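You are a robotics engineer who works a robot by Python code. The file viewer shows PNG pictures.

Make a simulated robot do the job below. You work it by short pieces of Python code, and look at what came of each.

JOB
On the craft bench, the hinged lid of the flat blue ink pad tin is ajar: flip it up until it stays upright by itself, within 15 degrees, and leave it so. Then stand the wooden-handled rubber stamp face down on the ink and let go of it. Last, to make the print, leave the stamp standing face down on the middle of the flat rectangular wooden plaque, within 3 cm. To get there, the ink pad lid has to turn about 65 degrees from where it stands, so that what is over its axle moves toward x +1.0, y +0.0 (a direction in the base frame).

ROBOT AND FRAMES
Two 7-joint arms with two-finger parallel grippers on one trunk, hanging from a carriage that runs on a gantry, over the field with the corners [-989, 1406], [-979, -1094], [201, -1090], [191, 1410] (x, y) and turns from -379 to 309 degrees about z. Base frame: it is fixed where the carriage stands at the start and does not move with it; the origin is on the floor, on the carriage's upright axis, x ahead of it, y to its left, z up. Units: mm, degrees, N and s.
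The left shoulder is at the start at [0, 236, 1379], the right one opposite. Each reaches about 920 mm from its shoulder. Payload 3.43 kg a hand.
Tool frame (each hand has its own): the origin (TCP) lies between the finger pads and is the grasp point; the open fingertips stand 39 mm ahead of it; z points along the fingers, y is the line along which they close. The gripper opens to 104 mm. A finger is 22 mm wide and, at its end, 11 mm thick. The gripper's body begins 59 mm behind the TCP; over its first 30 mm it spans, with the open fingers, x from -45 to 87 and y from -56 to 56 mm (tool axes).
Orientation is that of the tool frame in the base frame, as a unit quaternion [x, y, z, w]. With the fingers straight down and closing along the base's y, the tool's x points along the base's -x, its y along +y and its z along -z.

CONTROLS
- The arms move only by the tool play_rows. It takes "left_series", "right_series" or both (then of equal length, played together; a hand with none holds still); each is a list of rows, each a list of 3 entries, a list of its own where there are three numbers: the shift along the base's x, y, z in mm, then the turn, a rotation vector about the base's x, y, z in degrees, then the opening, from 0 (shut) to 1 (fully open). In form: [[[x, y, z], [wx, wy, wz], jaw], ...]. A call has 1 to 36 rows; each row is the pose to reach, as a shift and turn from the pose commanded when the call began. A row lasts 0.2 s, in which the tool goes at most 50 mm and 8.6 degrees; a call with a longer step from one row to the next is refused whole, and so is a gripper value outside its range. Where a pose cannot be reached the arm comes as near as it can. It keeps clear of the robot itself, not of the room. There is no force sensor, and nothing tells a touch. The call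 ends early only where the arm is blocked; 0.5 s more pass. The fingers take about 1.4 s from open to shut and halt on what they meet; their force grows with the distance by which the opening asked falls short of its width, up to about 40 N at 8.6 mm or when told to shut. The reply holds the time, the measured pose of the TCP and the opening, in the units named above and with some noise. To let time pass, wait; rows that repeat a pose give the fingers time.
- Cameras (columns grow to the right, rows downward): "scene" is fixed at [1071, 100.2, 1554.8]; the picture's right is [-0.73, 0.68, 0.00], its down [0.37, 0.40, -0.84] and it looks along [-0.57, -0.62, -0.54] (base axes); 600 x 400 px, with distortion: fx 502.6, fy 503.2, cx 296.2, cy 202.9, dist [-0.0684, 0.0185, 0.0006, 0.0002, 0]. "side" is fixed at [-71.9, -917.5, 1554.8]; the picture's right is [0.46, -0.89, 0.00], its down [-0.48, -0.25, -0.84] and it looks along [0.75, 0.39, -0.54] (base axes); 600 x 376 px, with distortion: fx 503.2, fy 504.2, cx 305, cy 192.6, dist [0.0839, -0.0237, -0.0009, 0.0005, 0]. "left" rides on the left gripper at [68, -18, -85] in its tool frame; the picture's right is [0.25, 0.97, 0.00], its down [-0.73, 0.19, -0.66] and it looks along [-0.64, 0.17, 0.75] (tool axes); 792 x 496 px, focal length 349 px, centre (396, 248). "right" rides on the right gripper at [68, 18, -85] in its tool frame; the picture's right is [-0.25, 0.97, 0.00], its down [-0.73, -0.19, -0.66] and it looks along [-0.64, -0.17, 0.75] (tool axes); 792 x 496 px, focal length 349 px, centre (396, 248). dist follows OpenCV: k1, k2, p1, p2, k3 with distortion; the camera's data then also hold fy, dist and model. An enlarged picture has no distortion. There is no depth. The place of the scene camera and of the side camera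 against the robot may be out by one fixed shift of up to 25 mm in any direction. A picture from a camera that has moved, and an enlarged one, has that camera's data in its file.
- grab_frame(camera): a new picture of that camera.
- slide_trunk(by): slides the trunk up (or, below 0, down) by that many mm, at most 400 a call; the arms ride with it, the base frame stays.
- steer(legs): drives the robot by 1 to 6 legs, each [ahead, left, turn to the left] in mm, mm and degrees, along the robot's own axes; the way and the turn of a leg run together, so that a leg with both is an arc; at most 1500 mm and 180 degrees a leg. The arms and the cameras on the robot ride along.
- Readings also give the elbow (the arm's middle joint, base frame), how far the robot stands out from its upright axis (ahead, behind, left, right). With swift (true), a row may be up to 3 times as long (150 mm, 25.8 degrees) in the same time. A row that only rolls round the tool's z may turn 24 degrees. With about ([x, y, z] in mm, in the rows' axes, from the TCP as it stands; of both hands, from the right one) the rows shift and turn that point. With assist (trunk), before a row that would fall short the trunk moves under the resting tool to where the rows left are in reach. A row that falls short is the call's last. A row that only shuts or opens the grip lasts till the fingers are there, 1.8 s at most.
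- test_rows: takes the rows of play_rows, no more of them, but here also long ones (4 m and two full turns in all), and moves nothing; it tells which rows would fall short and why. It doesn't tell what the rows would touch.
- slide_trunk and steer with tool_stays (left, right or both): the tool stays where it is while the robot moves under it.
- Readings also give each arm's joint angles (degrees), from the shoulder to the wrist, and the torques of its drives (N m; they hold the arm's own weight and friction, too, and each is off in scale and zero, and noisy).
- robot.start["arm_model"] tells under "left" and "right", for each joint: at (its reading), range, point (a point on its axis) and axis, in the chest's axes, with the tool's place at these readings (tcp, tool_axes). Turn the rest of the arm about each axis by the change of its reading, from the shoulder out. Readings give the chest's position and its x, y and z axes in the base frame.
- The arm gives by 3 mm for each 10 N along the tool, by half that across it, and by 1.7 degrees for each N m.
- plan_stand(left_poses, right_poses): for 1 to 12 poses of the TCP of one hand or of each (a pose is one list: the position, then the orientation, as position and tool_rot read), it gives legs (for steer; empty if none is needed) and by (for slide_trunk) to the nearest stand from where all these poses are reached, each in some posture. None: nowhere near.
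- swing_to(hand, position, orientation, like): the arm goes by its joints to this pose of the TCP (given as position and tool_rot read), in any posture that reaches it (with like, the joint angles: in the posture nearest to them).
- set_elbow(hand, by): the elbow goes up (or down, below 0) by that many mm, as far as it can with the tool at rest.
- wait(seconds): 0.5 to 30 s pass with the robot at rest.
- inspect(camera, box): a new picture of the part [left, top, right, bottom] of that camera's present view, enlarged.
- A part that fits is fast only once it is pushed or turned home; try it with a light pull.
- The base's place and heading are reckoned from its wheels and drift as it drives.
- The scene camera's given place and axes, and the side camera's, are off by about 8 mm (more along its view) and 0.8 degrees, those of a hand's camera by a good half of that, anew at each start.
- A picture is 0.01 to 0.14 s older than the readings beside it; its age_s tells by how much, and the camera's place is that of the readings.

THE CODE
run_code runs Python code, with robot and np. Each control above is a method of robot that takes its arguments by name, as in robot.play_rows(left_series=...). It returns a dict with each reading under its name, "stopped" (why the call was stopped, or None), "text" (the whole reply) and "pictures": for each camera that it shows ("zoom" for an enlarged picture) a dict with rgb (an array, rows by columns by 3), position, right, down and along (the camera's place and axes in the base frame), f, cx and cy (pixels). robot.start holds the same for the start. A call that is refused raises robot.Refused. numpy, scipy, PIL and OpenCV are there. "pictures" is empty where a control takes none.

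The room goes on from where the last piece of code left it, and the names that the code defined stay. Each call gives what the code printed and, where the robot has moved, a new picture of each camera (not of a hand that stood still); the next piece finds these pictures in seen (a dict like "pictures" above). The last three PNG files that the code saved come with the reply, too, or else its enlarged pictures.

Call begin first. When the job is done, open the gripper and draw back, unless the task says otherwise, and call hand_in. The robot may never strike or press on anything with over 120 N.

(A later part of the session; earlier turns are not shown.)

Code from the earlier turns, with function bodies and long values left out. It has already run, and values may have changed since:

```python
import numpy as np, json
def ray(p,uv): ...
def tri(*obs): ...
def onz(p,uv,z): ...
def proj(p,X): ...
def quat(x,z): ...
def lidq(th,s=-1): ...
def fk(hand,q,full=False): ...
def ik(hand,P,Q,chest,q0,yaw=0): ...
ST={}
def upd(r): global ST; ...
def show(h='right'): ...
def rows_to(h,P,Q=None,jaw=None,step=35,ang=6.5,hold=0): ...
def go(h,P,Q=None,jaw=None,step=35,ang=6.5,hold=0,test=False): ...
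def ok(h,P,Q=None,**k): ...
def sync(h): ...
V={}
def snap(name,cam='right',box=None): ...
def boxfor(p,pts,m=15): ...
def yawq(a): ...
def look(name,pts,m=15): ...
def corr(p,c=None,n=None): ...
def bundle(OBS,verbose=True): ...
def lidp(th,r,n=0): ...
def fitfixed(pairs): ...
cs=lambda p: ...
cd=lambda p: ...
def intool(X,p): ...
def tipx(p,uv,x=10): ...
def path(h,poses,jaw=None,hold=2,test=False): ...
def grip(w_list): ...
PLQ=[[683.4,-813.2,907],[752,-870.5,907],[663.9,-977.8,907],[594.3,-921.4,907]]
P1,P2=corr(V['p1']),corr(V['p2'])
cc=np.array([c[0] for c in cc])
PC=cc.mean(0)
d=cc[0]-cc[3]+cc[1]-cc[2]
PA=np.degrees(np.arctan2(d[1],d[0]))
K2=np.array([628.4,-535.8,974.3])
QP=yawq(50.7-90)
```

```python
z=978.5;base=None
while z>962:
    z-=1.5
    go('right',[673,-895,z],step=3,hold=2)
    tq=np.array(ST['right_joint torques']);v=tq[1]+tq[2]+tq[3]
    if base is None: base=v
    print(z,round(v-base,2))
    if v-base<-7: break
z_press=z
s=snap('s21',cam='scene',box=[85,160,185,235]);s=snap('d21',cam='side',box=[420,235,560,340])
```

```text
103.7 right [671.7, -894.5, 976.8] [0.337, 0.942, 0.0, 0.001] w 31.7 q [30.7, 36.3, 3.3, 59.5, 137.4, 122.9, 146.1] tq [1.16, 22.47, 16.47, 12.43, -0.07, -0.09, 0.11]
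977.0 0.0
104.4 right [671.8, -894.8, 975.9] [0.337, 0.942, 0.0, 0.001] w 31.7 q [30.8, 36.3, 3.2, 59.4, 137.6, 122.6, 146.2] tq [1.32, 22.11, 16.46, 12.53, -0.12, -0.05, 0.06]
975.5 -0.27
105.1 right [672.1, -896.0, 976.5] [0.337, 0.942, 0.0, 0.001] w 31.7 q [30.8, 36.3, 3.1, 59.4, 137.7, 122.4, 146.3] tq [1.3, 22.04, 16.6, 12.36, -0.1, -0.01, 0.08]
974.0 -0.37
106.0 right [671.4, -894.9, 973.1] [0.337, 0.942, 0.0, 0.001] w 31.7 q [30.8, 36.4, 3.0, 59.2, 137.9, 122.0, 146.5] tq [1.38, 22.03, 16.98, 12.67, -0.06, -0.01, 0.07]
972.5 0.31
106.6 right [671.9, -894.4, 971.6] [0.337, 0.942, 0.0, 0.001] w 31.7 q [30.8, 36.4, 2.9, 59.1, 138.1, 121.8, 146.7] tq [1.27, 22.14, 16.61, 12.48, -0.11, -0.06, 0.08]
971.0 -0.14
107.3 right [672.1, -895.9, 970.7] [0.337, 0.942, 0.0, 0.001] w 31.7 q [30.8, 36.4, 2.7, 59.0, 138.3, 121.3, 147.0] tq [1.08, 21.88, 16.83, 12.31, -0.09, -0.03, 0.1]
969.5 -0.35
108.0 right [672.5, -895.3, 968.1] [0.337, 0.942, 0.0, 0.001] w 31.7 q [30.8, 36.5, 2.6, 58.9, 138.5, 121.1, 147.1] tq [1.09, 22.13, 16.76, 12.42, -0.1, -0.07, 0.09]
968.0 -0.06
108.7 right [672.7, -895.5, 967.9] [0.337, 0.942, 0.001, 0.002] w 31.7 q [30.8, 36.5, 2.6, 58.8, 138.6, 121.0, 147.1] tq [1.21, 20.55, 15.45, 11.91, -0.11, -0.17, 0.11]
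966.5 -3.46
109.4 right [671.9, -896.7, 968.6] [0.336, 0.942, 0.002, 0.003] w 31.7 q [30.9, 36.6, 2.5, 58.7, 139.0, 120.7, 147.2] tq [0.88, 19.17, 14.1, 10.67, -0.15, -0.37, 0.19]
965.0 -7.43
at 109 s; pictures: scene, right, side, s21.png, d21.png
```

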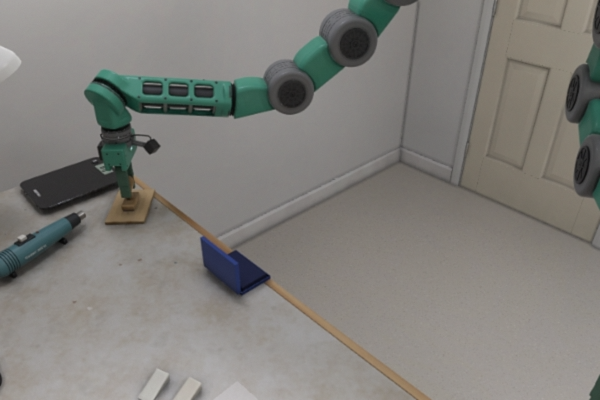

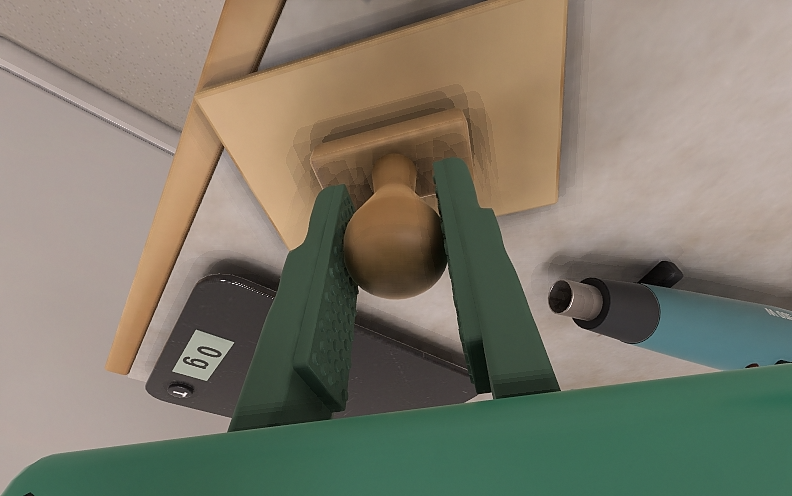

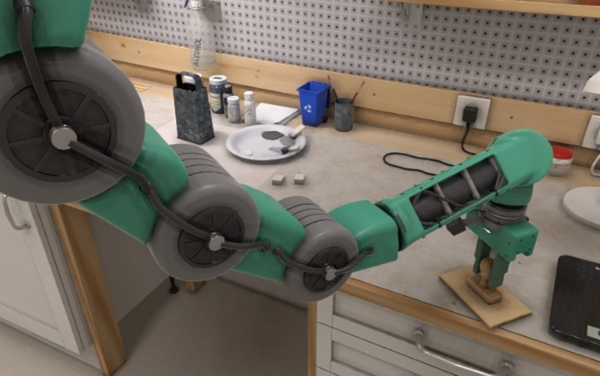

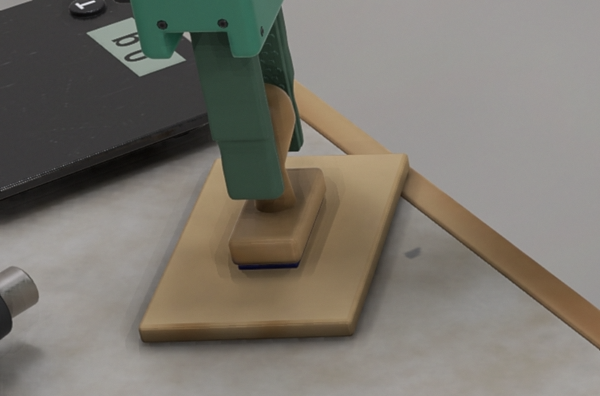

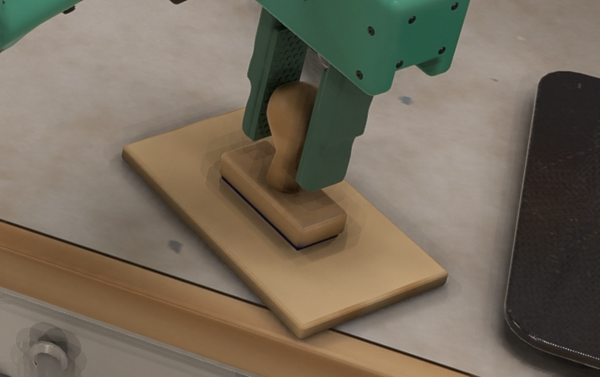

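```python
go('right',[673,-895,967.5],step=2,hold=1)
grip([32,38,48,60,60,60])
go('right',[673,-895,1060],step=14,hold=1)
if ok('right',[625,-865,1075]): go('right',[625,-865,1075],jaw=1.0,hold=4)
look('p3',PLQ+[[673,-895,985]],12)
if ok('right',[560,-780,1060],yawq(0)): go('right',[560,-780,1060],yawq(0),hold=1)
upd(robot.wait(seconds=3))
s=snap('s22',cam='scene',box=[85,160,185,235]);s=snap('s23',cam='scene',box=[190,220,300,300])
```

```text
110.1 right [671.9, -896.4, 968.8] [0.338, 0.941, 0.0, 0.002] w 31.7 q [30.8, 36.4, 2.6, 58.9, 138.8, 120.7, 147.3] tq [0.94, 20.44, 14.73, 11.53, -0.14, 0.07, 0.08]
112.5 right [672.0, -895.4, 968.6] [0.337, 0.942, 0.001, 0.001] w 59.9 q [30.9, 36.5, 2.6, 58.8, 138.8, 120.8, 147.3] tq [1.11, 21.98, 16.25, 12.02, -0.09, -0.08, 0.11]
114.3 right [671.9, -895.5, 1060.5] [0.337, 0.942, 0.001, 0.001] w 59.9 q [30.8, 35.6, 11.1, 62.7, 125.7, 140.7, 134.2] tq [1.22, 22.36, 16.32, 11.9, -0.19, 0.05, 0.05]
115.6 right [624.5, -863.7, 1076.4] [0.337, 0.942, 0.003, 0.0] w 104.0 q [30.7, 20.7, 22.8, 72.7, 111.6, 157.9, 120.2] tq [1.15, 19.85, 16.4, 11.34, -0.15, 0.04, 0.07]
117.6 right [559.2, -780.7, 1060.4] [-0.001, 1.0, 0.0, -0.001] w 104.0 q [25.5, -8.3, 44.5, 81.8, 105.7, 164.0, 80.3] tq [1.44, 13.86, 15.44, 11.26, -0.05, -0.08, 0.08]
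at 121 s; pictures: scene, right, side, p3.png, s22.png, s23.png
```

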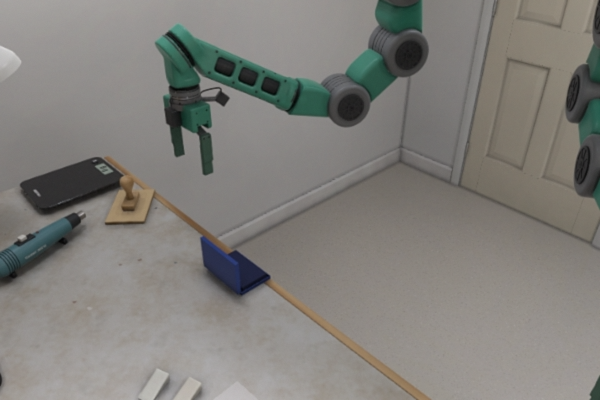

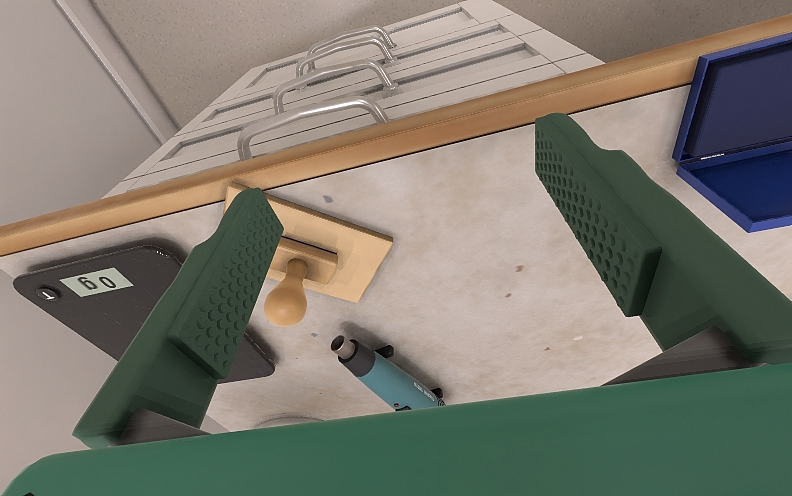

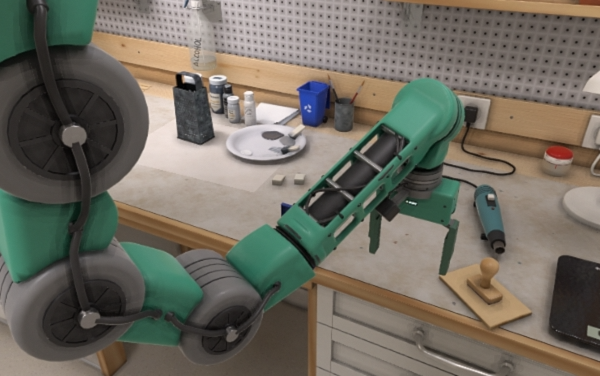

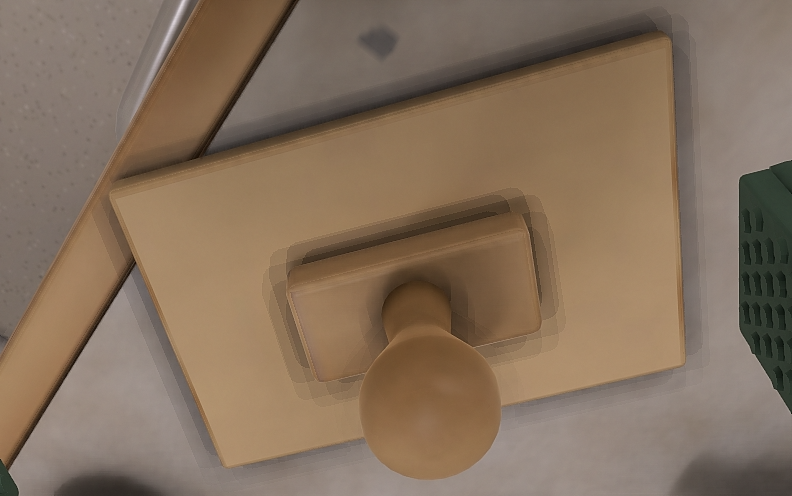

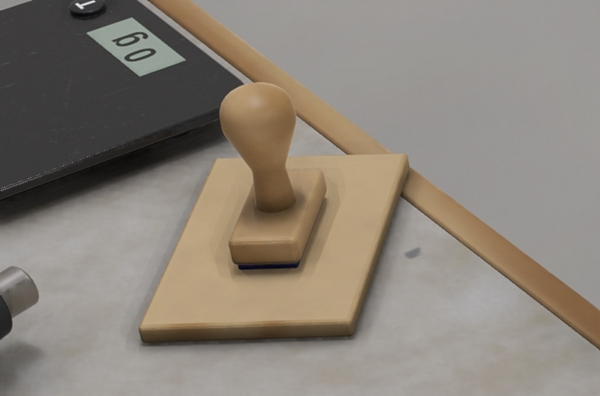

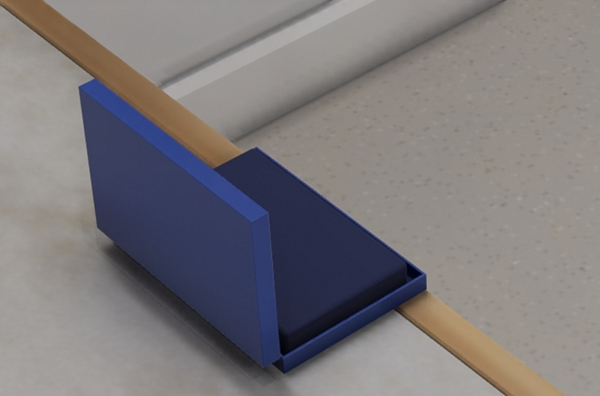

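```python
P3=corr(V['p3']);S=cs(V['s22'])
kn=tri((P3,(430,406)),(S,(258,115)));pc=np.mean([onz(P3,uv,907.5) for uv in [(671,38),(686,365),(224,468),(109,193)]],0)
print('knob',kn,'plaque middle',pc,'off',np.linalg.norm(kn[0][:2]-pc[:2]))
S=cs(V['s23']);a=onz(S,(79,87),979.5);b=onz(S,(98,227),908.6);print(a,b,np.degrees(np.arctan2(a[2]-b[2],b[0]-a[0])), 'tin corner',onz(S,(426,274),907.5))
```

```text
knob (array([ 672.1, -895.4,  970.1]), [0.3, 0.3]) plaque middle [ 673.5   -895.925  907.5  ] off 1.4952006554305386
[ 672.9 -590.9  979.5] [ 672.2 -590.5  908.6] 90.56566632665027 tin corner [ 592.1 -480.2  907.5]
at 121 s; pictures: none, as the robot has not moved
```

Request:
hand_in()

```text
Handed in.
```

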